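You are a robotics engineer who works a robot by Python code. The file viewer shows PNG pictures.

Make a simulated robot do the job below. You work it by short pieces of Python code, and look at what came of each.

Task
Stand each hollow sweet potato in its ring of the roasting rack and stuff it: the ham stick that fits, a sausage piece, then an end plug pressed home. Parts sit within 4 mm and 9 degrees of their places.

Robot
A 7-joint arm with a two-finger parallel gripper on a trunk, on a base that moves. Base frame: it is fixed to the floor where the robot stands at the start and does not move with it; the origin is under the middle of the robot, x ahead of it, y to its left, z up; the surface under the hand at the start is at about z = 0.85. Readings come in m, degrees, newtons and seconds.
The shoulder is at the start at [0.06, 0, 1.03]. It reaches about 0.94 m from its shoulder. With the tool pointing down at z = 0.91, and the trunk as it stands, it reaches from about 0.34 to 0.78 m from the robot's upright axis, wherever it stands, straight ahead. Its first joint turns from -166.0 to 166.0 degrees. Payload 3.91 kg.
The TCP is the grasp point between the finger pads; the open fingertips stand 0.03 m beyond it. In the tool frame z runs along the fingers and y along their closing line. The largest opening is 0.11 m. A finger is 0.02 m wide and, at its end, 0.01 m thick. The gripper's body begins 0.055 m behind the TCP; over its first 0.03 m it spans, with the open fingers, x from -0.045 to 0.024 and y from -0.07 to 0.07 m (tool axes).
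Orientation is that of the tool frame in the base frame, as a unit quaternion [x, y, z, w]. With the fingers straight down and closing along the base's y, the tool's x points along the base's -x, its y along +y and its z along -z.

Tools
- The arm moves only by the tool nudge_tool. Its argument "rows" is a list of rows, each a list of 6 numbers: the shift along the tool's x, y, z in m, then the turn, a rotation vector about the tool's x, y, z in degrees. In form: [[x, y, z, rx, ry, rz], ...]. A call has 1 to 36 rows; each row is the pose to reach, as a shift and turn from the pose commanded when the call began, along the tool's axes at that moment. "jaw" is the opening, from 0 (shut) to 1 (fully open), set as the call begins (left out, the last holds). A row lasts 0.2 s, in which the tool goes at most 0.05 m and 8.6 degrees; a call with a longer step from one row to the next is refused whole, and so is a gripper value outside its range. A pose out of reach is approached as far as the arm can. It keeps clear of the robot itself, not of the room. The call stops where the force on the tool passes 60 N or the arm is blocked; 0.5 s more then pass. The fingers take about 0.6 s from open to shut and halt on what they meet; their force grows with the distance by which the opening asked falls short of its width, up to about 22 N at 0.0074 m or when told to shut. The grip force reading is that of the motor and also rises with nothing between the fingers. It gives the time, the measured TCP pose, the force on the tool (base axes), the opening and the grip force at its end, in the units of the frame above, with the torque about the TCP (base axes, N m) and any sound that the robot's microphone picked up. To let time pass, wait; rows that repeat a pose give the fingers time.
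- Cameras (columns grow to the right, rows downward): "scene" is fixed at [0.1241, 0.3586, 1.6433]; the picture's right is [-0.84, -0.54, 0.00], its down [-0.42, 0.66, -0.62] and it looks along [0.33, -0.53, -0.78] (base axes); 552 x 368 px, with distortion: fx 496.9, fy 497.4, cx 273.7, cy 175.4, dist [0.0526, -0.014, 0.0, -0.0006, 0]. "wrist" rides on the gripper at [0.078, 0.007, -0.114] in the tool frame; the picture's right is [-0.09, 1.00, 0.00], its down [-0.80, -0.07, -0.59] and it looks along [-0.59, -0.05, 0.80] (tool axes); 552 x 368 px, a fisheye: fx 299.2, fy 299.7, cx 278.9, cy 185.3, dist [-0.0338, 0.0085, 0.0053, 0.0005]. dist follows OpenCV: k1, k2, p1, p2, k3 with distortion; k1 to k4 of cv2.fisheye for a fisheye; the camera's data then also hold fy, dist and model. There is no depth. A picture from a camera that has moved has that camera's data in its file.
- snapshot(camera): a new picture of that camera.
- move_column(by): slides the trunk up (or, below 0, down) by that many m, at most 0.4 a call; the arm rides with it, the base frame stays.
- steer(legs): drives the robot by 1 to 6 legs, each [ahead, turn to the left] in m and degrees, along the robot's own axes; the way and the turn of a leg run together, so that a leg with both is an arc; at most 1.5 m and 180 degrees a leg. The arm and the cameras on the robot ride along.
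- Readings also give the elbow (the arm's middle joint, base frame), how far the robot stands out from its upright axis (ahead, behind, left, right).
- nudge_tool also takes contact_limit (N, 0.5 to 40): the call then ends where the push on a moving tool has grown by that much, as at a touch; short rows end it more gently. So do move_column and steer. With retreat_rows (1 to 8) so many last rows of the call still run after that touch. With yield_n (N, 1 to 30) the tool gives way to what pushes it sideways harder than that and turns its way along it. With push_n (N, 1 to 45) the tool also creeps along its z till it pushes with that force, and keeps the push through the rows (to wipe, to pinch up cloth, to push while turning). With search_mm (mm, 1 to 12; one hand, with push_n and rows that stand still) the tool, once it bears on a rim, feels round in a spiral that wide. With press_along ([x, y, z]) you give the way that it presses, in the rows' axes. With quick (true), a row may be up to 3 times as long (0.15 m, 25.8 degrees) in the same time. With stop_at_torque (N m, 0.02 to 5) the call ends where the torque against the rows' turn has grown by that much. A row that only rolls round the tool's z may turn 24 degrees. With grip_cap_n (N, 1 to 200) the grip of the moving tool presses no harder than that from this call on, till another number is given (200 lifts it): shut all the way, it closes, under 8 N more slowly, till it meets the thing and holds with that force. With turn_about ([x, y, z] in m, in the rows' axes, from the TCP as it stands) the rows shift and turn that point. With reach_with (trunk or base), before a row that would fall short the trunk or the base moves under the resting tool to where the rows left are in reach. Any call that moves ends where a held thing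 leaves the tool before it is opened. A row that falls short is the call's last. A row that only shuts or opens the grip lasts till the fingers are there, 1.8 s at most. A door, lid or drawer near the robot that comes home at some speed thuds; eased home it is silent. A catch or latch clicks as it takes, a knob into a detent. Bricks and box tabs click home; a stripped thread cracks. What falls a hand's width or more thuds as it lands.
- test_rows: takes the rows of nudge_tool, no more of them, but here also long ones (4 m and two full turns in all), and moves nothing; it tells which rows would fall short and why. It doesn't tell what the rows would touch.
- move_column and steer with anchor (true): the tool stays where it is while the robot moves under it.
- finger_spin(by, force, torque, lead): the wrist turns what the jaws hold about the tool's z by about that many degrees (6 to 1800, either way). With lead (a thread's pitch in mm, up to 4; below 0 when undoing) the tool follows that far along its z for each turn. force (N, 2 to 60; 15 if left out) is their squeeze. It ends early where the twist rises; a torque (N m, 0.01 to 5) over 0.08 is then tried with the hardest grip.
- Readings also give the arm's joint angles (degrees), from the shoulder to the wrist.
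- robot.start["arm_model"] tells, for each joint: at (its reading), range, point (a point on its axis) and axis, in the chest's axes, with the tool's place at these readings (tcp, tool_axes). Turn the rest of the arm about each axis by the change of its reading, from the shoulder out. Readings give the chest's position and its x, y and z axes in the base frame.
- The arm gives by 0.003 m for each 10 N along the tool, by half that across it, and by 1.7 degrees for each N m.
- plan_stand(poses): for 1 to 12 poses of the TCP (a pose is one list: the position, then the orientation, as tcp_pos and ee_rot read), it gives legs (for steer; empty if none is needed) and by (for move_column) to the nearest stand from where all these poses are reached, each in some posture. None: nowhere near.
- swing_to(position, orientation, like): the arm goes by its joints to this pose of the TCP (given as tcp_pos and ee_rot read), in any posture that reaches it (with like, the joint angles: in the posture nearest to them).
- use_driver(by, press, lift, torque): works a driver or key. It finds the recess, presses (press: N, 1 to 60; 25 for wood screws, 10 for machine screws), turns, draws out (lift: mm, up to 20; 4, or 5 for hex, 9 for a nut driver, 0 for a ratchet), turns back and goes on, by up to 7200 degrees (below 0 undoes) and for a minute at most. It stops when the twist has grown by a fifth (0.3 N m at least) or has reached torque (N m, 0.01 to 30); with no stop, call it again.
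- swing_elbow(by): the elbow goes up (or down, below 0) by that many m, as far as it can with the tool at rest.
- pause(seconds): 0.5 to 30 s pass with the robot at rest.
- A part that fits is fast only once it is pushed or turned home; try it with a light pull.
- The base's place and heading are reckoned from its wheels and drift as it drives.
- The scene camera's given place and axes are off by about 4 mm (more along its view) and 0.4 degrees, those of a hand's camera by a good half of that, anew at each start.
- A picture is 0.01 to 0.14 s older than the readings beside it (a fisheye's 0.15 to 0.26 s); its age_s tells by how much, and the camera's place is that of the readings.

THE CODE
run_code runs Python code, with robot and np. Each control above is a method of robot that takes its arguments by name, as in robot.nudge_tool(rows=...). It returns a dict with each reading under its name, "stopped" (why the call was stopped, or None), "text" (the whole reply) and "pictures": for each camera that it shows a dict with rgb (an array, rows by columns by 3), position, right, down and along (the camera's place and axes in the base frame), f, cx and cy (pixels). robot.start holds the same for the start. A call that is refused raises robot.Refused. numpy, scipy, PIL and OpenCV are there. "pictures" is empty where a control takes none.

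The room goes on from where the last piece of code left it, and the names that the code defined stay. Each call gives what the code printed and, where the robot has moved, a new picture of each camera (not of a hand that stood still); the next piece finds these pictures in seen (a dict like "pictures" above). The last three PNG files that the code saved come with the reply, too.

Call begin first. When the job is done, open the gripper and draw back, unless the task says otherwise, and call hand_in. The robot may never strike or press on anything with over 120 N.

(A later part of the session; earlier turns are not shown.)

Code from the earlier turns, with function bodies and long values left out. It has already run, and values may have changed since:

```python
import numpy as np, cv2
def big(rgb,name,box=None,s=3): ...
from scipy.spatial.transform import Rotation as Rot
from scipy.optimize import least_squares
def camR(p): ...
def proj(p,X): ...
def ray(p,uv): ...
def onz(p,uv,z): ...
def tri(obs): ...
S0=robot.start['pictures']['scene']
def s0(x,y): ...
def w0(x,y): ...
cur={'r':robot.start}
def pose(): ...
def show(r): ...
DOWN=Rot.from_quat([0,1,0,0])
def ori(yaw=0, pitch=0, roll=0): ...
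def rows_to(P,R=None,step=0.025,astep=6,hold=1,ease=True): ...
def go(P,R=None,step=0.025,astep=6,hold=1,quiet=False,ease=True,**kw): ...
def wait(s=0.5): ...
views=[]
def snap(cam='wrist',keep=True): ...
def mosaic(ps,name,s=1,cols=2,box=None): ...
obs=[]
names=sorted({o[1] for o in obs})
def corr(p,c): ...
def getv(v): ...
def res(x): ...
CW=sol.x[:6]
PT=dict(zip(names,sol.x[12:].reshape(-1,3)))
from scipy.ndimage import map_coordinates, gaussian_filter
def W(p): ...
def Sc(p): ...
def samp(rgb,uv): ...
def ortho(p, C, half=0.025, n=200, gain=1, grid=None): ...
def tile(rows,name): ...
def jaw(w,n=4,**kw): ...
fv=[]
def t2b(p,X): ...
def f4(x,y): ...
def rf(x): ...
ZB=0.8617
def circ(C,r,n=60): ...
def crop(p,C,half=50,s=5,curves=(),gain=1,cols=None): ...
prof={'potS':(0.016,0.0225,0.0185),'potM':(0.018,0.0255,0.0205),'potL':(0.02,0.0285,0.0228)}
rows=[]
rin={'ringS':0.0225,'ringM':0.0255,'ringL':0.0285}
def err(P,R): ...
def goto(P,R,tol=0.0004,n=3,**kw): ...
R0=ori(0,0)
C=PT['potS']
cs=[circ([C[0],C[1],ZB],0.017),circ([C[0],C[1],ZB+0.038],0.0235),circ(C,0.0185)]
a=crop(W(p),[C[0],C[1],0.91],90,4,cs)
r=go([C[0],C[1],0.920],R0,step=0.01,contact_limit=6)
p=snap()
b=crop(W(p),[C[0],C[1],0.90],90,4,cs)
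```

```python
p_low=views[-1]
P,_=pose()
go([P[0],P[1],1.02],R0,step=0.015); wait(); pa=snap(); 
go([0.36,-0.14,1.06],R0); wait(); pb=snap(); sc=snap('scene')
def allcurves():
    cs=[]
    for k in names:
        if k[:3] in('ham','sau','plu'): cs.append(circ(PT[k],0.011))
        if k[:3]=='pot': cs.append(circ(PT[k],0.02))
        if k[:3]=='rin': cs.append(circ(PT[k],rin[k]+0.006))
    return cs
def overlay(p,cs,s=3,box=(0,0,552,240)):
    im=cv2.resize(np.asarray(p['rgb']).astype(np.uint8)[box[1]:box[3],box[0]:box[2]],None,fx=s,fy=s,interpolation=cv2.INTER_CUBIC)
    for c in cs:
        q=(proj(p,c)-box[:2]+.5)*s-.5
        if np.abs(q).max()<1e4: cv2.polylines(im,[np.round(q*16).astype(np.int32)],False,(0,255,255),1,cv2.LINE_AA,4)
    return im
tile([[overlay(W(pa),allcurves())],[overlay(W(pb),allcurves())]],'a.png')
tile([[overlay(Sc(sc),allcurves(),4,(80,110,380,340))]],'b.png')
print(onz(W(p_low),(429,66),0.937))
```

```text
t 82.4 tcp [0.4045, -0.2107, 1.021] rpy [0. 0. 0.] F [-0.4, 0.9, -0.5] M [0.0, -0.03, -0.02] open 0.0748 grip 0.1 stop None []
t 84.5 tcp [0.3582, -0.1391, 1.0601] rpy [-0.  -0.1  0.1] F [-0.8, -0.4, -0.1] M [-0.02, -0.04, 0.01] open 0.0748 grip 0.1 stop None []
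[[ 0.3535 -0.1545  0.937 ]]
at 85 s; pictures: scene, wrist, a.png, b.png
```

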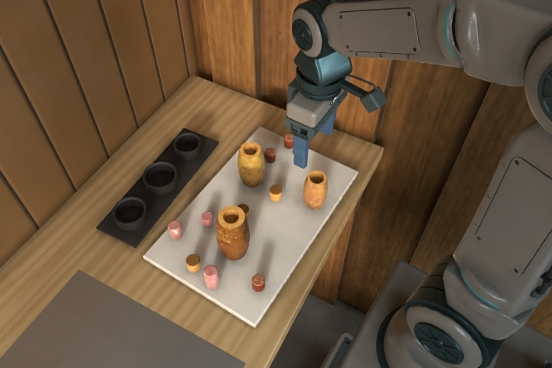

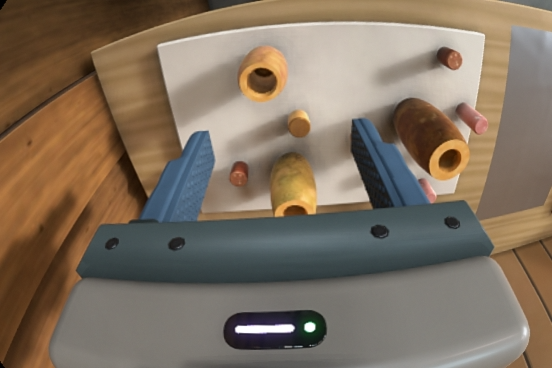

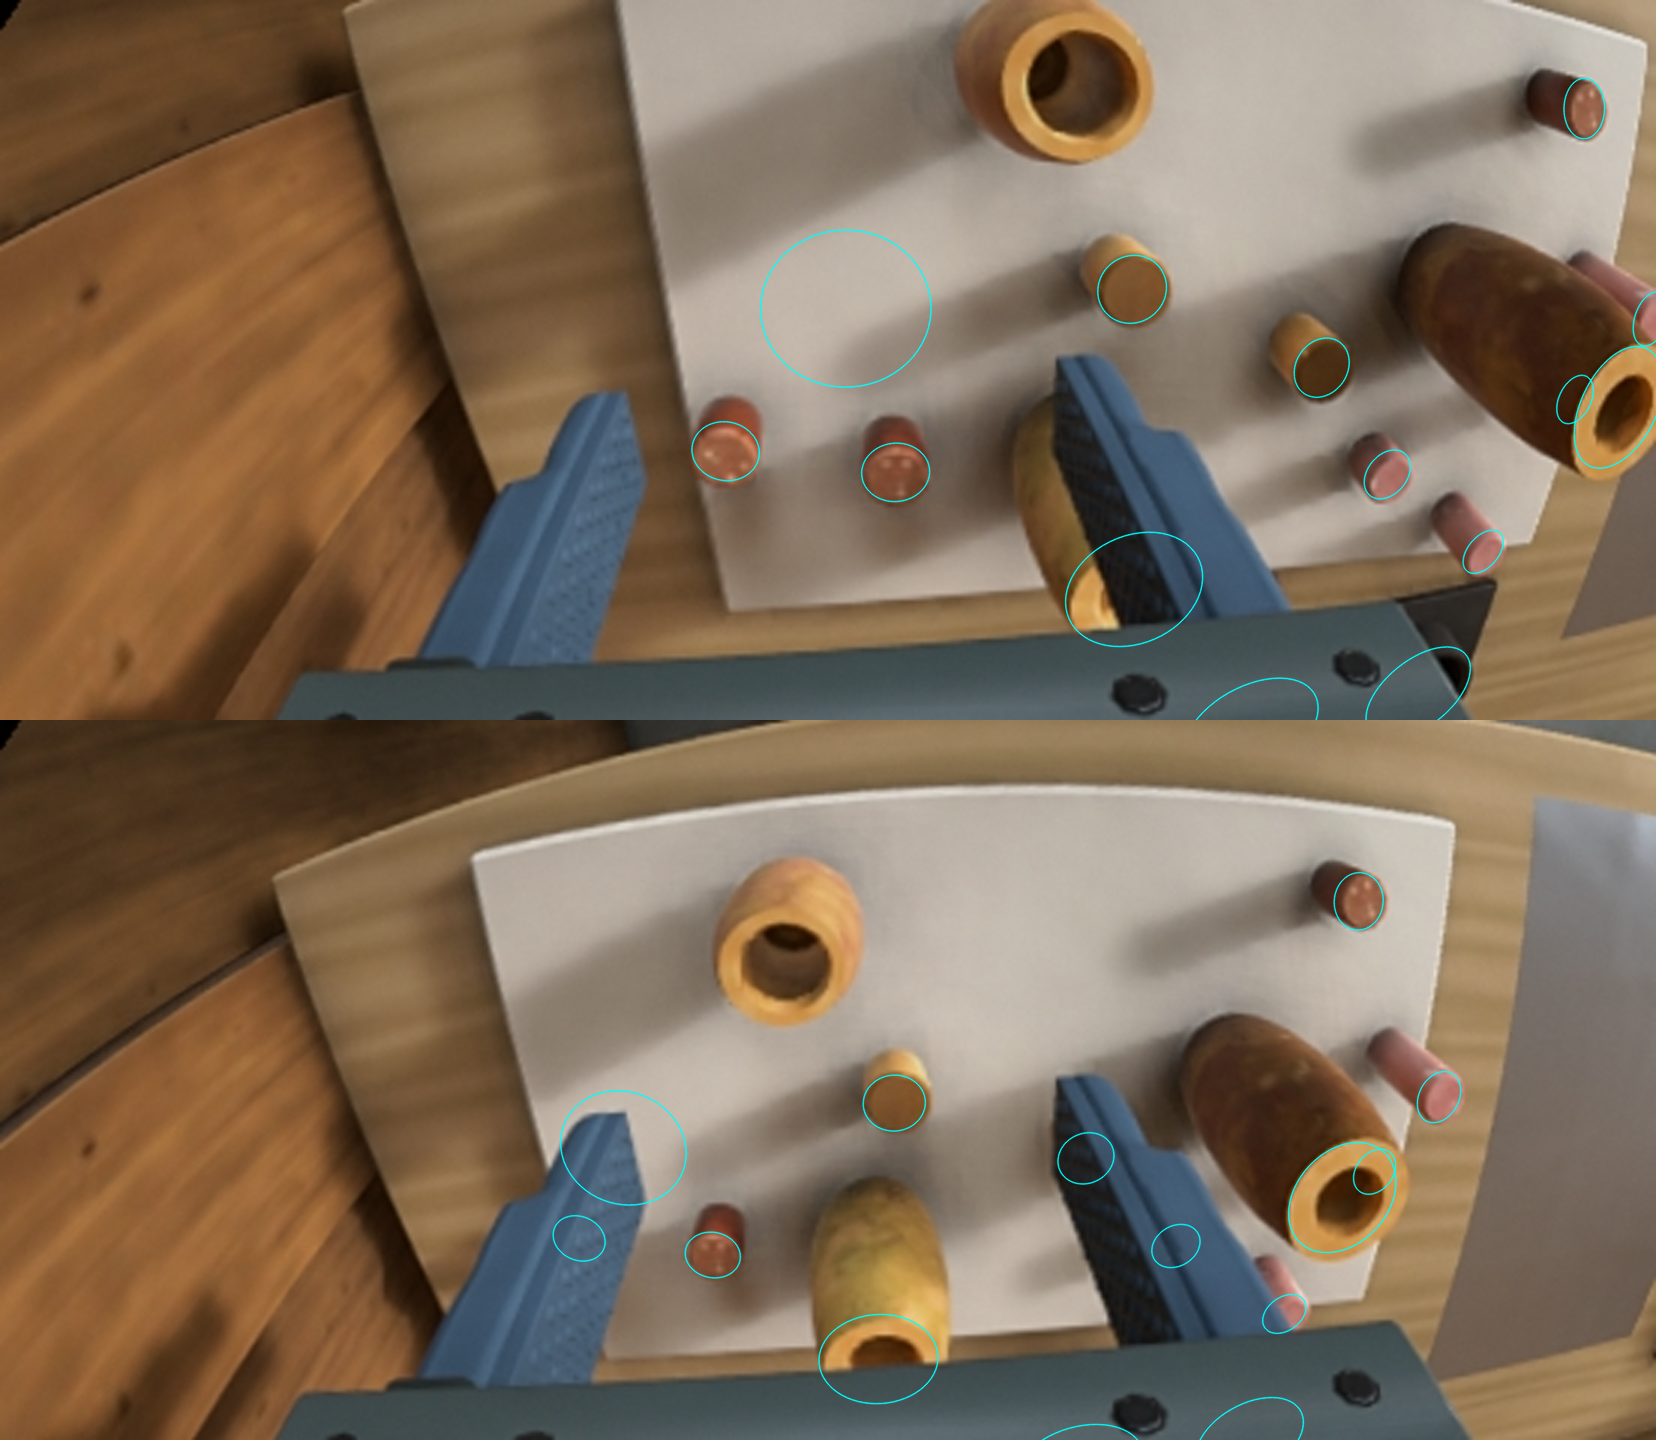

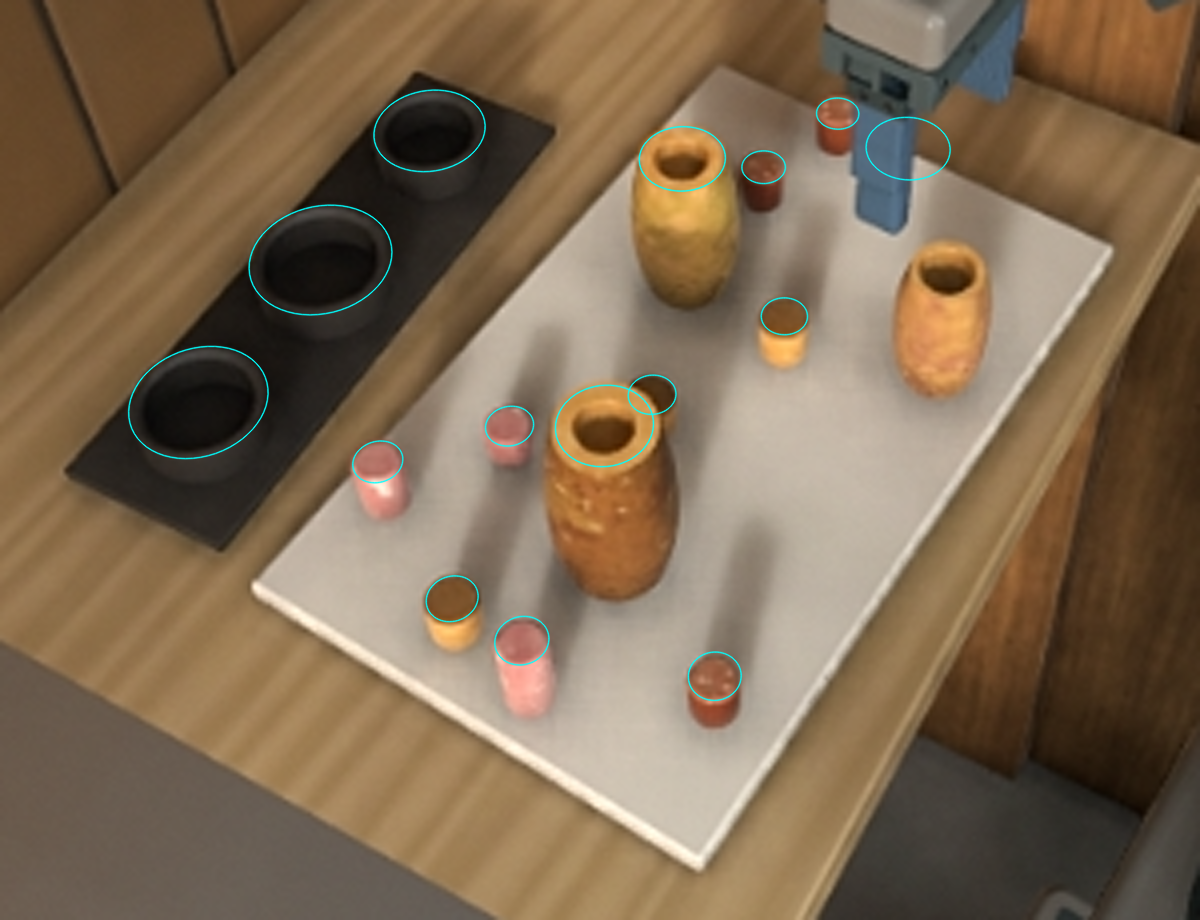

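```python
X,e=tri([(W(p_low),(429,66)),(W(pa),(1078/3-.33,86/3-.33)),(W(pb),(786/3-.33,(965-720)/3-.33)),(Sc(sc),s0(947,268))]); print(X,e)
PT['potS']=np.array([X[0],X[1],0.9375])
def rel(d,n=1,hold=2,**kw):
    p,r=pose(); t=r.inv().apply(d)
    rows=[list(map(float,np.r_[t*(i+1)/n,0,0,0])) for i in range(n)]
    r=robot.nudge_tool(rows=rows+[rows[-1]]*hold,**kw); cur['r']=r; return r
for d in [[0.001,0,0],[0.001,0,0],[0.001,0,0],[-0.001,0,0],[-0.001,0,0],[0,0.001,0],[0,0.001,0],[0,-0.001,0],[0,0,-0.001],[0,0,-0.001],[0,0,0.001],[0,0,0.001],[0,0,0]]:
    a=pose()[0]; rel(d); b=pose()[0]; wait(1); c=pose()[0]; print(np.array(d)*1e3,(b-a)*1e3,(c-a)*1e3)
```

```text
[ 0.353  -0.1544  0.938 ] [array([ 1.4, -0.5]), array([ 0.4, -0.4]), array([-1.7,  0.7]), array([-0.3,  0.4])]
[1. 0. 0.] [1.6 0.  0.3] [1.5 0.  0.3]
[1. 0. 0.] [ 1.2 -0.3 -1.2] [ 1.1 -0.3 -1.2]
[1. 0. 0.] [ 1.3  0.  -0.1] [ 1.3  0.  -0.1]
[-1.  0.  0.] [-1.3  0.6  1.3] [-1.3  0.5  1.3]
[-1.  0.  0.] [ 0.3 -0.1 -0.9] [ 0.3 -0.1 -0.9]
[0. 1. 0.] [-1.6  2.1  1.4] [-1.5  2.   1.4]
[0. 1. 0.] [ 1.6  0.3 -2.1] [ 1.6  0.3 -2.1]
[ 0. -1.  0.] [-1.4 -1.3  1.3] [-1.5 -1.3  1.3]
[ 0.  0. -1.] [ 0.2  0.4 -1. ] [ 0.1  0.5 -1. ]
[ 0.  0. -1.] [ 1.1  0.  -1.4] [ 1.2  0.  -1.3]
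[0. 0. 1.] [ 1.2 -0.7  0.7] [ 1.2 -0.7  0.6]
[0. 0. 1.] [-1.3  0.7  0.1] [-1.4  0.7  0. ]
[0. 0. 0.] [0. 0. 0.] [0. 0. 0.]
at 107 s; pictures: scene, wrist
```

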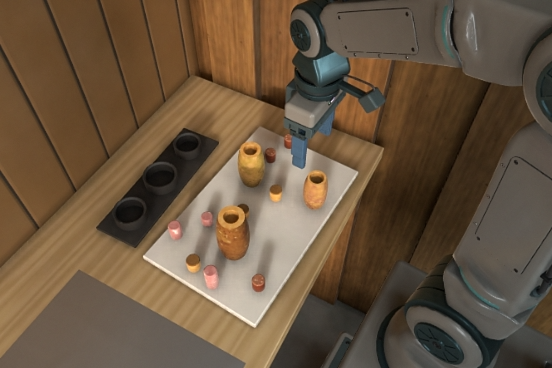

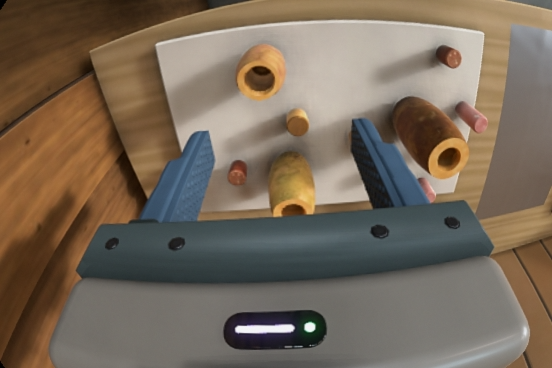

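```python
def gray(p): return cv2.cvtColor(np.asarray(p['rgb']).astype(np.uint8),cv2.COLOR_RGB2GRAY)
ref=snap(keep=False)
Xs=np.array([PT[k] for k in ['c1','c2','plugA','sausB','sausC','hamL','potL','potS']])
u0=proj(W(ref),Xs).astype(np.float32)
def imshift(p):
    u1,st,_=cv2.calcOpticalFlowPyrLK(gray(ref),gray(p),u0.reshape(-1,1,2),None,winSize=(17,17),maxLevel=2,criteria=(3,50,0.001))
    u1=u1.reshape(-1,2)
    s=least_squares(lambda d:(proj(W(ref),Xs-d)-u1).ravel(),np.zeros(3),x_scale=0.001,loss='soft_l1',f_scale=0.2)
    return s.x,s.fun.std()
cum=np.zeros(3); a=pose()[0]
for d in [[0.001,0,0],[0.001,0,0],[-0.0005,0,0],[-0.0015,0,0],[0,0.001,0],[0,0.0005,0],[0,-0.0015,0],[0,0,-0.001],[0,0,0.001]]:
    rel(d); wait(0.5); cum+=d; p=snap(keep=False); s,e=imshift(p)
    print('cmd',cum*1e3,'read',((pose()[0]-a)*1e3).round(1),'cam',((p['position']-ref['position'])*1e3).round(1),'img',(s*1e3).round(2),round(e,2))
```

```text
cmd [1. 0. 0.] read [ 0.8 -0.1  1.8] cam [ 2.6 -1.7 -0.2] img [ 1.22 -0.21  0.02] 0.2
cmd [2. 0. 0.] read [ 2.4 -1.6  2.4] cam [ 2.7 -2.3  0.4] img [ 2.73 -0.63  1.15] 0.39
cmd [1.5 0.  0. ] read [ 1.1 -2.   1.9] cam [ 2.4 -2.6  1. ] img [ 1.78 -0.94  0.95] 0.19
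cmd [0. 0. 0.] read [-0.8 -1.3  1.7] cam [ 1.6 -1.2 -1.2] img [ 0.55 -0.65  0.84] 0.07
cmd [0. 1. 0.] read [0.3 0.7 2.5] cam [ 1.8 -1.1 -1.5] img [0.08 0.17 0.75] 0.08
cmd [0.  1.5 0. ] read [-0.1  0.1  0.8] cam [ 0.2 -0.9 -0.7] img [ 0.14  0.22 -0.32] 0.03
cmd [0. 0. 0.] read [ 0.1 -1.   0.2] cam [ 1.8 -1.9 -1.6] img [ 0.62 -0.51 -0.36] 0.15
cmd [ 0.  0. -1.] read [ 0.1 -1.   0.2] cam [ 1.8 -1.9 -1.6] img [ 0.65 -0.55 -0.34] 0.08
cmd [0. 0. 0.] read [-0.4 -1.8  0.9] cam [ 1.  -3.  -0.6] img [-0.12 -0.99  0.5 ] 0.06
at 118 s; pictures: scene, wrist
```

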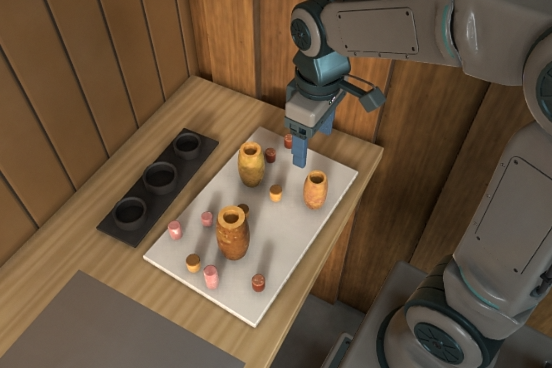

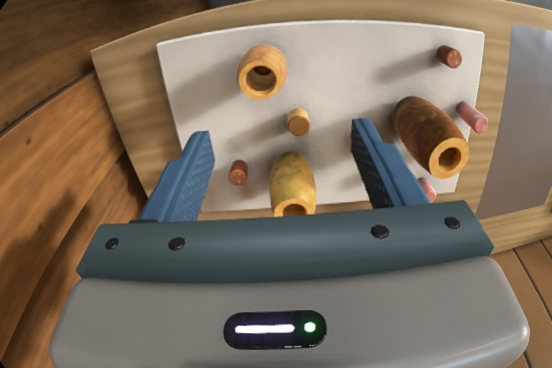

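```python
CMD={'p':(pose()[0]+a)/2,'R':pose()[1]}
def mv(P=None,R=None,step=0.025,astep=6,hold=2,ease=True,gain=0.25,quiet=False,**kw):
    p,r=CMD['p'],CMD['R']
    P=p.copy() if P is None else np.array(P,float); R=r if R is None else R
    d=r.inv().apply(P-p); rv=(r.inv()*R).as_rotvec(degrees=True)
    n=max(1,int(np.ceil(max(np.linalg.norm(d)/step,np.linalg.norm(rv)/astep)-1e-6)))
    if ease and n>2:
        n=min(int(np.ceil(n*1.3)),36-hold); t=np.arange(1,n+1)/n; s=0.5*t+0.5*(1-np.cos(np.pi*t))/2
    else: n=min(n,36-hold); s=np.arange(1,n+1)/n
    rows=[list(map(float,np.r_[d*k,rv*k])) for k in s]; rows+=[rows[-1]]*hold
    res=robot.nudge_tool(rows=rows,**kw); cur['r']=res; pm,rm=pose()
    if res['stopped']:
        L=P-p; k=np.clip((pm-p)@L/max(L@L,1e-12),0,1)
        CMD['p']=p+k*L; CMD['R']=r*Rot.from_rotvec(rv*k,degrees=True)
    else:
        CMD['p']=P; CMD['R']=R
        if np.linalg.norm(P-p)>0.008 and np.linalg.norm(res['ft_force'])<3.5 and gain:
            CMD['p']=P+gain*(pm-P); CMD['R']=R*Rot.from_rotvec(gain*(R.inv()*rm).as_rotvec())
    if not quiet or res['stopped']: show(res)
    return res
def edgefit(p,C,r,amask=None,rng=0.003,fitr=False,sign=0,iters=3,chan=None,n=72):
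    # fit a level circle (height known) to colour edges; amask(angle from the camera-facing side, deg)
    C=np.array(C,float).copy(); img=np.asarray(p['rgb'],float)
    for it in range(iters):
        v=p['position'][:2]-C[:2]; a0=np.arctan2(v[1],v[0])
        A=np.linspace(-180,180,n,endpoint=False)
        if amask: A=A[[bool(amask(x)) for x in A]]
        ang=a0+np.radians(A); R_=rng if it==0 else min(rng,0.0015)
        t=np.linspace(-R_,R_,41)
        X=np.stack([C[0]+np.outer(np.cos(ang),r+t),C[1]+np.outer(np.sin(ang),r+t),np.full((len(A),41),C[2])],-1)
        uv=proj(p,X.reshape(-1,3)); s=np.stack([map_coordinates(img[...,c],[uv[:,1],uv[:,0]],order=3,mode='nearest') for c in range(3)],-1).reshape(len(A),41,3)
        g=np.gradient(gaussian_filter(s,(0,1.5,0)),axis=1)
        m=np.linalg.norm(g,axis=2) if chan is None else g@np.array(chan,float)
        j=m[:,2:-2].argmax(1)+2; E=X[np.arange(len(A)),j,:2]; w=np.sqrt(np.clip(m[np.arange(len(A)),j],0,None)); w/=w.mean()+1e-9
        f=least_squares(lambda x:w*(np.linalg.norm(E-x[:2],axis=1)-(x[2] if fitr else r))*1e3,np.r_[C[:2],r],loss='cauchy',f_scale=0.3,x_scale=0.001)
        C[:2]=f.x[:2]
        if fitr: r=f.x[2]
    return C,r,float(np.median(np.abs(f.fun)))
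C=PT['potS']
mv([C[0],C[1],1.0],R0); wait(); p=W(snap())
Cf,rf_,e=edgefit(p,C,0.0185,fitr=True); print(Cf,rf_,e)
cs=[circ([Cf[0],Cf[1],ZB],0.017),circ([Cf[0],Cf[1],ZB+0.038],0.0235),circ(Cf,rf_)]
tile([[crop(p,[C[0],C[1],0.91],90,4,cs)]],'a.png')
```

```text
t 119.5 tcp [0.3515, -0.1552, 1.001] rpy [0. 0. 0.] F [0.5, 0.4, 0.2] M [0.01, -0.04, 0.03] open 0.0748 grip 0.0 stop None []
[ 0.3536 -0.1551  0.9375] 0.017271188553961203 0.13276261210487103
at 120 s; pictures: scene, wrist, a.png
```

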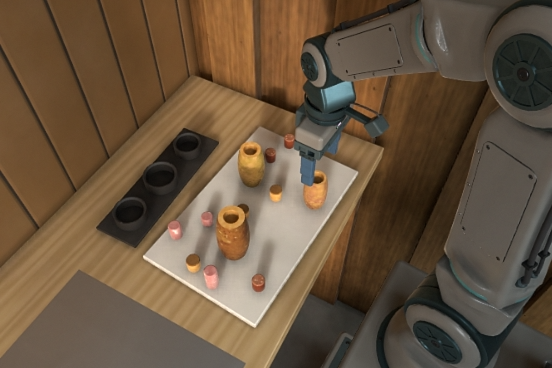

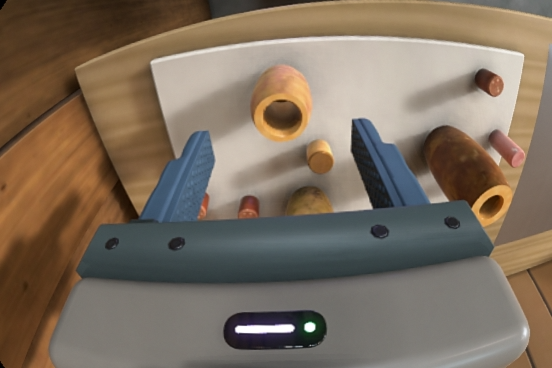

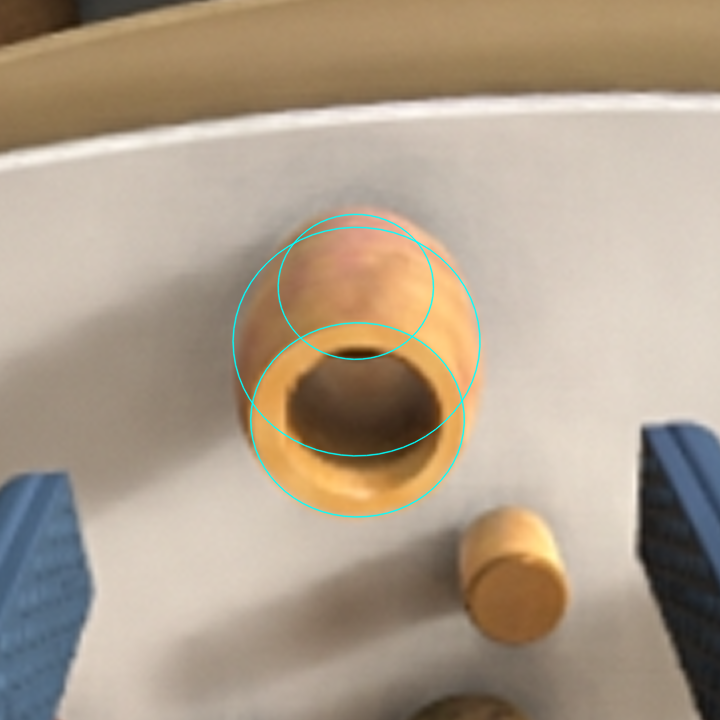

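```python
C=np.array([0.3533,-0.1547,0.9375]); PT['potS']=C
mv([C[0],C[1]-0.001,0.972],R0,step=0.015)
p=W(snap()); Cf,rf_,e=edgefit(p,C,0.0173); print(Cf,e)
if np.linalg.norm(Cf-C)<0.003 and e<0.4:
    mv([C[0],C[1]-0.001,0.921],R0,step=0.008,contact_limit=6)
wait(); p=W(snap())
Cf,rf_,e=edgefit(p,C,0.0173,amask=lambda a:abs(a)<130); print(Cf,e)
cs=[circ([C[0],C[1],ZB],0.017),circ([C[0],C[1],ZB+0.038],0.0235),circ(C,0.0173)]
tile([[crop(p,[C[0],C[1],0.91],110,4,cs)]],'a.png')
```

```text
t 120.9 tcp [0.3519, -0.1571, 0.9707] rpy [0. 0. 0.] F [-0.5, -0.5, -0.9] M [-0.02, -0.02, -0.01] open 0.0748 grip 0.0 stop None []
[ 0.3546 -0.1557  0.9375] 0.16562755676799082
t 123.7 tcp [0.3532, -0.1558, 0.9216] rpy [0. 0. 0.] F [-0.2, -1.1, 0.2] M [0.01, -0.02, 0.0] open 0.0748 grip 0.0 stop None []
[ 0.3563 -0.1555  0.9375] 0.22607298007993973
at 124 s; pictures: scene, wrist, a.png
```

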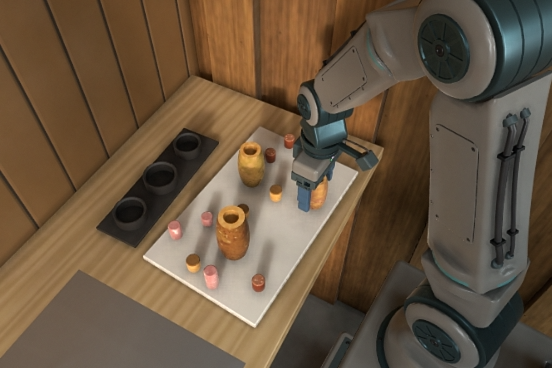

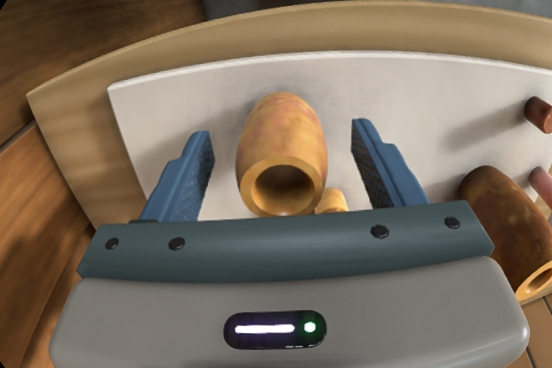

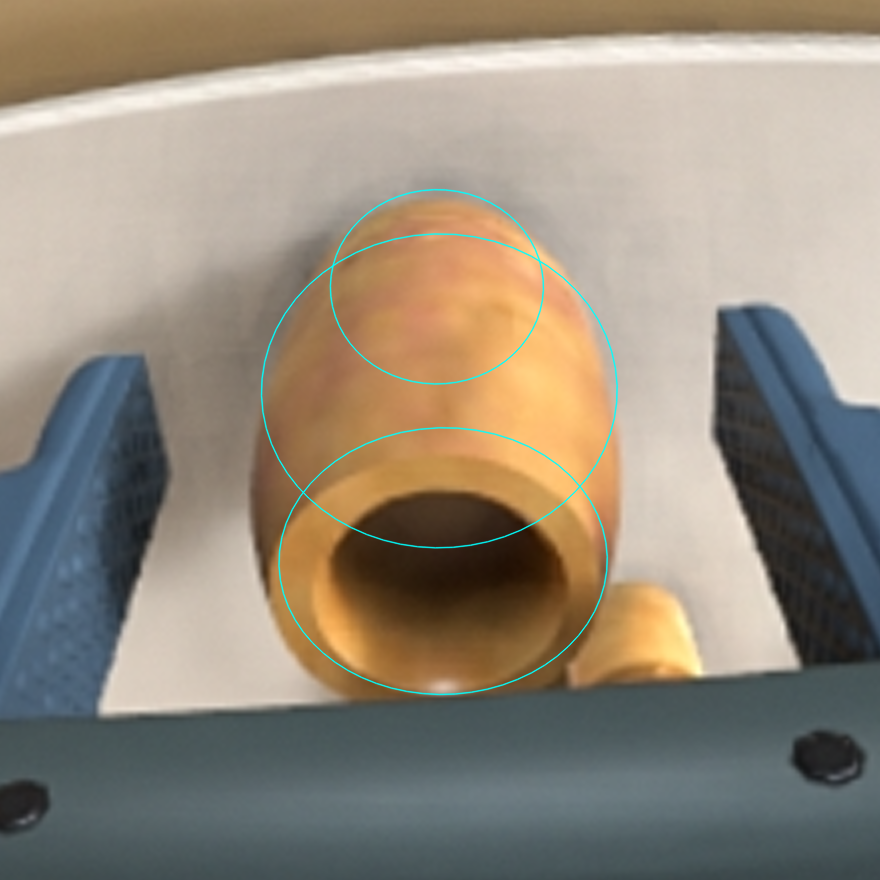

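```python
print(len(views))
off=np.array([Rot.from_quat(p['q']).inv().apply(p['position']-p['tcp']) for p in views]); print(off.mean(0),off.std(0))
Rm=Rot.from_matrix([camR(p)@Rot.from_quat(p['q']).as_matrix() for p in views]); RM=Rm.mean(); print(np.degrees((Rm*RM.inv()).as_rotvec()).std(0))
OFF=off.mean(0)
def avgpos(p):
    q=dict(p); Rt=camR(p).T@RM.as_matrix()
    q['position']=0.5*(np.array(p['position'])+p['tcp']+Rt@OFF); return q
def W(p): return corr(avgpos(p),CW)
for i,p in enumerate(views): print(i,p['tcp'])
```

```text
24
[ 0.0778  0.0064 -0.113 ] [0.0008 0.0008 0.0008]
[0.0736 0.0877 0.0896]
0 [ 0.3318 -0.2462  1.1349]
1 [ 0.3595 -0.079   1.1007]
2 [ 0.4693 -0.1689  1.0596]
3 [ 0.4719 -0.0707  1.0609]
4 [0.4682 0.0374 1.0588]
5 [0.5991 0.0441 1.0286]
6 [ 0.6221 -0.0414  1.0184]
7 [ 0.6194 -0.1312  1.0204]
8 [ 0.6201 -0.0389  1.0606]
9 [ 0.4997 -0.07    1.0809]
10 [0.4502 0.0791 1.0796]
11 [0.4492 0.0001 1.0794]
12 [ 0.4502 -0.0504  1.0811]
13 [ 0.4481 -0.1997  1.0803]
14 [ 0.621  -0.0598  1.0581]
15 [ 0.4197 -0.0888  1.0802]
16 [ 0.3653 -0.0895  0.8917]
17 [ 0.4065 -0.2101  1.0012]
18 [ 0.4039 -0.2104  0.9176]
19 [ 0.4048 -0.2108  1.0205]
20 [ 0.3586 -0.1395  1.0599]
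21 [ 0.3517 -0.1552  1.0011]
22 [ 0.3519 -0.1571  0.9707]
23 [ 0.3532 -0.1558  0.9218]
at 124 s; pictures: none, as the robot has not moved
```

```python
# gripper mask in wrist pictures
def gripmask(op):
    m=np.zeros((368,552),np.uint8)
    cv2.fillPoly(m,[np.array([(70,368),(70,270),(92,219),(470,196),(500,240),(545,368)])],1)
    p=fv[0]; c=W(p)
    for s in(-1,1):
        o=op/2
        pts_=[[x,s*(o+y),z] for x in(-0.013,0.013) for y,z in[(-0.003,0.032),(0.013,0.032),(0.02,0.005),(0.025,-0.06),(-0.003,-0.06)]]
        uv=proj(c,t2b(p,pts_)); cv2.fillConvexPoly(m,cv2.convexHull(uv.astype(np.int32)),1)
    return cv2.dilate(m,np.ones((5,5)))
vopen={i:(0.11 if i<16 else 0.0 if i==16 else 0.075) for i in range(len(views))}
masks={o:gripmask(o) for o in set(vopen.values())}
feat={'potL':(PT['potL'].copy(),0.0225,None),'potM':(PT['potM'].copy(),0.020,None),'potS0':(np.array([0.4051,-0.2099,0.9375]),0.0173,None),'potS1':(PT['potS'].copy(),0.0173,None)}
for k in['plugA','plugB','plugC']: feat[k]=(PT[k].copy(),0.0117,lambda a:abs(a)>85)
def visible(p,X,skip):
    # not hidden by a potato
    ok=np.ones(len(X),bool); o=p['position']
    for k,C in potnow.items():
        if k==skip: continue
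        for t in np.linspace(0,0.6,30):
            Y=X+(o-X)*t; ok&=~((np.linalg.norm(Y[:,:2]-C[:2],axis=1)<0.032)&(Y[:,2]<C[2]+0.003))
    return ok
def edges_at(p,X,N,rngpx,mask):
    uv=proj(p,X); d=proj(p,X+N[0]*1e-4)-uv; tg=proj(p,X+N[1]*1e-4)-uv
    nn=np.c_[tg[:,1],-tg[:,0]]; nn/=np.linalg.norm(nn,axis=1)[:,None]
    ok=(uv[:,0]>6)&(uv[:,0]<545)&(uv[:,1]>5)&(uv[:,1]<360)
    ok[ok]&=mask[uv[ok,1].astype(int),uv[ok,0].astype(int)]==0
    t=np.linspace(-rngpx,rngpx,41); U=uv[:,None]+nn[:,None]*t[None,:,None]
    img=np.asarray(p['rgb'],float)
    s=np.stack([map_coordinates(img[...,c],[U[...,1].ravel(),U[...,0].ravel()],order=3,mode='nearest') for c in range(3)],-1).reshape(len(X),41,3)
    m=np.linalg.norm(np.gradient(gaussian_filter(s,(0,2,0)),axis=1),axis=2)/(t[1]-t[0])
    j=m.argmax(1); ok&=(j>1)&(j<39)&(m.max(1)>8)
    return U[np.arange(len(X)),j],nn,ok,m.max(1)
fn=list(feat); NV=len(views)
F=np.array([np.r_[feat[k][0],feat[k][1]] for k in fn]); VP=np.zeros((NV,6)); cw=CW.copy()
base=[avgpos(p) for p in views]
def cam(i,cw,VP): return corr(corr(base[i],cw),VP[i])
def collect(rng):
    global potnow
    D=[]
    for i in range(NV):
        p=cam(i,cw,VP); sk='potS0' if i<=17 else 'potS1'
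        potnow={k:F[fn.index(k),:3] for k in['potL','potM',sk]}
        for j,k in enumerate(fn):
            if k[:4]=='potS' and k!=sk: continue
            C=F[j,:3]; r=F[j,3]; v=p['position']-C
            if np.hypot(*v[:2])/v[2]>1.3: continue
            A=np.arange(-180,180,7.5)
            if feat[k][2]: A=A[[feat[k][2](a) for a in A]]
            ang=np.arctan2(v[1],v[0])+np.radians(A); n=np.c_[np.cos(ang),np.sin(ang),0*ang]; tg=np.c_[-np.sin(ang),np.cos(ang),0*ang]
            X=C+n*r
            U,nn,ok,m=edges_at(p,X,(n,tg),rng*(1.6 if np.linalg.norm(v)<0.18 else 1),masks[vopen[i]]); ok&=visible(p,X,k)
            if ok.sum()>8: D.append((i,j,n[ok],U[ok],nn[ok]))
    return D
def solve(D):
    def un(x): return x[:6],x[6:6+F.size].reshape(-1,4),x[6+F.size:].reshape(-1,6)
    def rs(x):
        c,f,vp=un(x); cams={i:cam(i,c,vp) for i in {d[0] for d in D}}
        r=np.concatenate([((proj(cams[i],f[j,:3]+n*f[j,3])-U)*nn).sum(1) for i,j,n,U,nn in D])/0.35
        r=np.sign(r)*np.sqrt(np.log1p(r*r))*0.5
        return np.r_[r,c[:3]/0.003,c[3:]/0.005,(vp[:,:3]/0.0004).ravel(),(vp[:,3:]/0.001).ravel()]
    s=least_squares(rs,np.r_[cw,F.ravel(),VP.ravel()],x_scale=0.001,max_nfev=15)
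    cov=np.linalg.pinv(s.jac.T@s.jac)
    return (*un(s.x),np.sqrt(np.diag(cov))[:6],s.cost)
for rng in[3,2,1.5]:
    D=collect(rng); cw,F,VP,sd,c=solve(D); print(len(D),cw[:3]*1e3,np.degrees(cw[3:]),sd[:3]*1e3,np.degrees(sd[3:]),c)
for k,f in zip(fn,F): print(k,f)
print(VP[:,:3].std(0)*1e3,np.degrees(VP[:,3:].std(0)))
```

```text
73 [-1.3386  1.8782  1.8144] [ 0.1547 -0.1597 -0.0215] [0.3063 1.1961 1.5261] [0.0666 0.0583 0.0504] 229.49171187882968
73 [-1.2047  1.604   1.9566] [ 0.1799 -0.1382 -0.0266] [0.3047 1.1977 1.5306] [0.0656 0.0578 0.05  ] 186.21052201221696
73 [-1.2332  1.6962  1.9549] [ 0.1677 -0.1422 -0.0289] [0.3029 1.1931 1.5292] [0.0645 0.0575 0.0499] 168.58880888514264
potL [0.4216 0.0111 0.9658 0.0224]
potM [ 0.4849 -0.1362  0.9515  0.0197]
potS0 [ 0.4051 -0.2099  0.9374  0.0171]
potS1 [ 0.3529 -0.1555  0.937   0.0171]
plugA [ 0.421  -0.1249  0.8875  0.0115]
plugB [ 0.4488 -0.054   0.8876  0.0115]
plugC [0.4603 0.078  0.8882 0.0114]
[0.29   0.2606 0.1224] [0.0262 0.0327 0.0149]
at 124 s; pictures: none, as the robot has not moved
```

```python
CW=cw.copy()
s=least_squares(rf,[0.01,-0.01,0,0.03,0],x_scale=0.001); print('finger',s.x)
for k in names:
    X,e=tri([(cam(v,cw,VP),uv) for v,kk,uv in obs if kk==k and v>=0]); print(k,X,((X-PT[k])*1e3).round(1),np.std(e).round(2))
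for i in (21,22,23): print(i,edgefit(W(views[i]),[0.3529,-0.1555,0.9372],0.0171,amask=lambda a:abs(a)<130),VP[i,:3]*1e3,[len(d[2]) for d in D if d[0]==i and d[1]==3])
C=F[3,:3]
tile([[crop(W(views[i]),C,60,5,[circ(C,0.0171)]) for i in (21,22,23)]],'a.png')
```

```text
finger [ 0.011  -0.0074  0.0005  0.028   0.0005]
c1 [ 0.3167 -0.2686  0.8599] [ 0.6  0.6 -1.7] 0.6
c2 [0.313  0.1062 0.8616] [ 0.9 -2.1 -0.5] 0.29
c3 [ 0.5538 -0.2682  0.859 ] [ 0.6  0.7 -2.7] 0.4
c4 [0.5505 0.1096 0.861 ] [-0.3 -0.5 -1.1] 0.26
hamL [0.414  0.0866 0.9077] [-0.  -0.4 -2.1] 0.52
hamM [0.5275 0.0446 0.8928] [-0.  -0.4 -1.9] 0.57
hamS [ 0.497  -0.0086  0.8781] [ 0.  -0.1 -2.2] 0.36
plugA [ 0.4212 -0.1246  0.8855] [ 0.4  0.2 -2.8] 0.33
plugB [ 0.4484 -0.0536  0.8857] [ 0.3  0.2 -2.5] 0.35
plugC [0.46   0.0785 0.8855] [-0.  -0.4 -2.4] 0.39
potL [0.4217 0.0113 0.964 ] [-0.2 -0.5 -1.9] 0.62
potM [ 0.4849 -0.1363  0.9484] [ 0.2  0.4 -2.6] 0.57
potS [ 0.405  -0.2096  0.934 ] [ 51.7 -54.9  -3.5] 0.71
r1 [ 0.6036 -0.1855  0.8543] [ 0.4  0.5 -3.2] 0.38
r2 [0.578  0.1022 0.8546] [ 0.  -0.3 -2.3] 0.43
r3 [ 0.6912 -0.177   0.8574] [ 0.4  0.5 -2.7] 0.47
r4 [0.6649 0.1092 0.858 ] [-0.4 -0.5 -2.1] 0.39
ringL [ 0.6353 -0.0381  0.8767] [-0.1  0.2 -2.4] 0.49
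ringM [0.6269 0.0565 0.8765] [-0.3 -0.3 -2.6] 0.47
ringS [ 0.6433 -0.1331  0.8755] [ 0.1  0.1 -5. ] 1.3
sausA [ 0.47   -0.2532  0.8816] [ 0.5  0.6 -2.7] 0.59
sausB [ 0.4809 -0.1991  0.8845] [ 0.4  0.5 -2.9] 0.35
sausC [0.3455 0.0482 0.8864] [ 0.3 -0.8 -1.6] 0.37
21 (array([ 0.3529, -0.1553,  0.9372]), 0.0171, 0.15128771455637274) [-0.1439  0.0663 -0.0839] [48]
22 (array([ 0.3523, -0.1559,  0.9372]), 0.0171, 0.14054711540291676) [0.3611 0.3455 0.0016] [47]
23 (array([ 0.3532, -0.156 ,  0.9372]), 0.0171, 0.10213216577460915) [ 0.3846 -0.3586  0.0276] [29]
at 124 s; pictures: a.png
```

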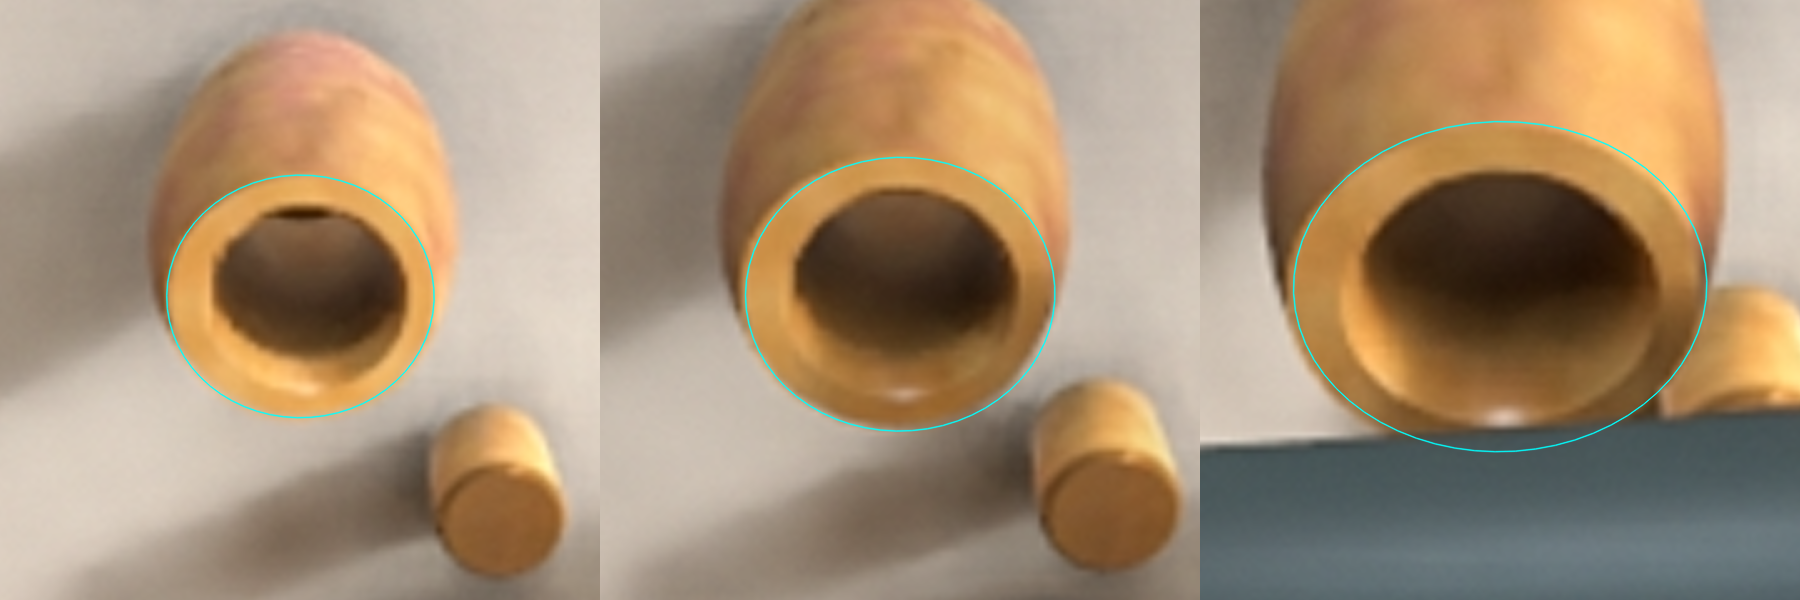

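```python
PT['potS']=F[3,:3].copy(); PT['potM']=F[1,:3].copy(); PT['potL']=F[0,:3].copy()
for i,k in enumerate(['plugA','plugB','plugC']): PT[k]=F[4+i,:3].copy()
PT['sausA'][:]=[0.470,-0.2532,0.8877]; PT['sausB'][:]=[0.4809,-0.1991,0.8877]; PT['sausC'][:]=[0.3455,0.0482,0.8877]
PT['hamL'][:2]=[0.414,0.0866]; PT['hamM'][:2]=[0.5275,0.0446]; PT['hamS'][:2]=[0.497,-0.0086]
PT['ringS'][:]=[0.6433,-0.1331,0.880]; PT['ringL'][:]=[0.6352,-0.0382,0.880]; PT['ringM'][:]=[0.6270,0.0565,0.880]
RR={'potS':0.0171,'potM':0.0197,'potL':0.0224}
def T(p):
    # wrist camera in the tool frame (no pose noise)
    q=dict(p); q['position']=OFF.copy(); q['right'],q['down'],q['along']=RM.as_matrix(); q=corr(q,CW)
    # flip into a base-like frame (x ahead, y left, z up) with the origin at the TCP
    Mx=DOWN.as_matrix()
    for k in('position','right','down','along'): q[k]=Mx@q[k]
    return q
zr=PT['potS'][2]-CMD['p'][2]
print('before',edgefit(T(views[-1]),[0,0,zr],0.0171,amask=lambda a:abs(a)<130))
jaw(0.0,n=8,grip_cap_n=14); p=snap()
print('gripped',edgefit(T(p),[0,0,zr],0.0171,amask=lambda a:abs(a)<130))
mv(CMD['p']+[0,0,0.02],step=0.005); r=wait(1); show(r); p=snap()
Ch,_,e=edgefit(T(p),[0,0,zr],0.0171,amask=lambda a:abs(a)<130); print('lifted',Ch,e)
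tile([[crop(T(p),[0,0,-0.01],110,4,[circ(Ch,0.0171),circ(Ch-[0,0,0.0757],0.016)])]],'a.png')
```

```text
before (array([-0.0007, -0.0002,  0.0158]), 0.0171, 0.12336483297284233)
t 127.0 tcp [0.3533, -0.1557, 0.9217] rpy [0. 0. 0.] F [-0.7, 0.1, 0.4] M [-0.01, -0.01, 0.01] open 0.0444 grip 12.1 stop None []
gripped (array([-0.0008, -0.0006,  0.0158]), 0.0171, 0.10528926382990125)
t 128.7 tcp [0.3536, -0.1561, 0.9412] rpy [0. 0. 0.] F [-0.4, 0.1, -1.3] M [-0.01, 0.0, 0.02] open 0.0444 grip 11.9 stop None []
t 129.7 tcp [0.3536, -0.1561, 0.941] rpy [0. 0. 0.] F [-0.2, -0.7, -1.1] M [-0.01, -0.01, 0.0] open 0.0444 grip 12.2 stop None []
lifted [-0.0008 -0.0006  0.0158] 0.12180185743736412
at 130 s; pictures: scene, wrist, a.png
```

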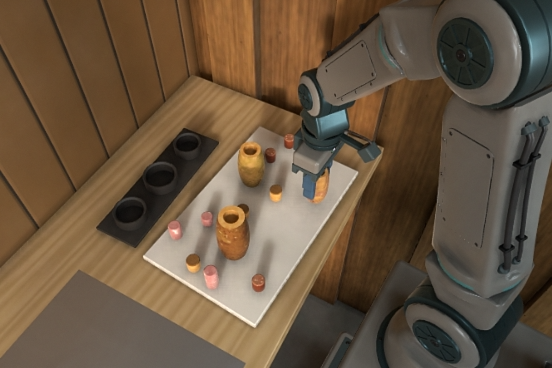

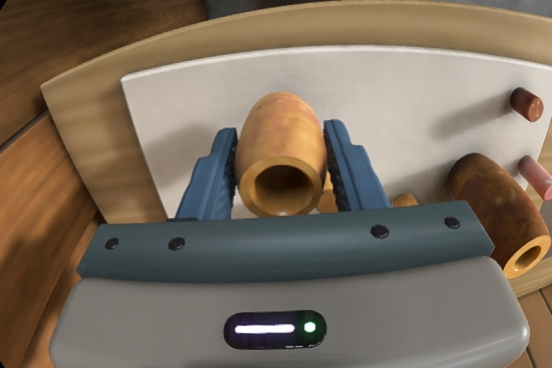

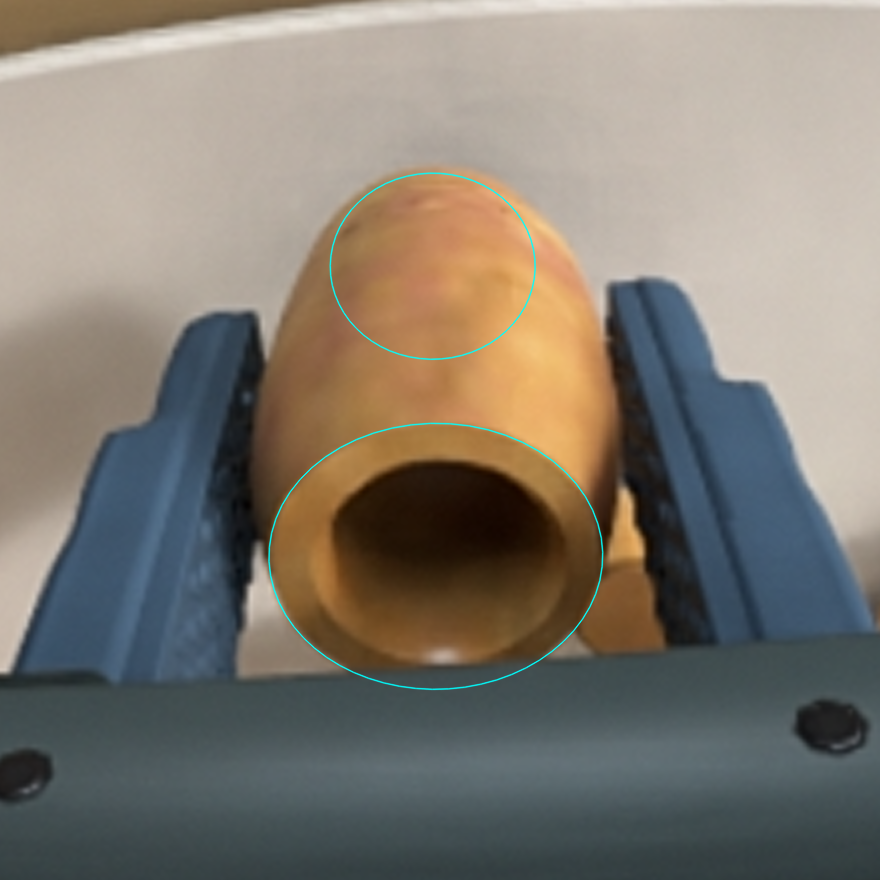

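```python
mv([CMD['p'][0],CMD['p'][1],1.045],R0)
G=PT['ringS']
mv([G[0]+0.001,G[1],1.045],R0)
mv([G[0]+0.001,G[1],1.01],R0); wait(); p=snap()
print(edgefit(T(p),[0,0,zr],0.0171,amask=lambda a:abs(a)<130))
def ringcs(G,k): return [circ([G[0],G[1],0.858],rin[k]),circ([G[0],G[1],0.880],rin[k]+0.006)]
a=crop(W(p),G,70,6,ringcs(G,'ringS'),gain=3)
mv([G[0]+0.0008,G[1]+0.0006,0.955],R0); wait(); p=snap()
b=crop(W(p),G,70,6,ringcs(G,'ringS'),gain=3)
tile([[a,b]],'a.png')
```

```text
t 131.6 tcp [0.3537, -0.1563, 1.0463] rpy [0. 0. 0.] F [0.1, -1.0, -2.2] M [0.01, 0.02, 0.02] open 0.0444 grip 11.9 stop None []
t 135.5 tcp [0.6451, -0.1323, 1.044] rpy [ 0.1 -0.   0.1] F [-0.4, 0.9, -1.3] M [-0.05, -0.01, 0.02] open 0.0444 grip 12.0 stop None []
t 136.5 tcp [0.6457, -0.1307, 1.0091] rpy [0.  0.  0.1] F [-0.5, -0.3, -1.0] M [-0.03, 0.01, 0.01] open 0.0444 grip 12.6 stop None []
(array([-0.0008, -0.0007,  0.0158]), 0.0171, 0.10501919523912648)
t 138.2 tcp [0.6422, -0.1319, 0.954] rpy [-0.  -0.1  0.1] F [-1.0, 0.6, 0.0] M [-0.02, 0.01, -0.02] open 0.0444 grip 12.3 stop None []
at 139 s; pictures: scene, wrist, a.png
```

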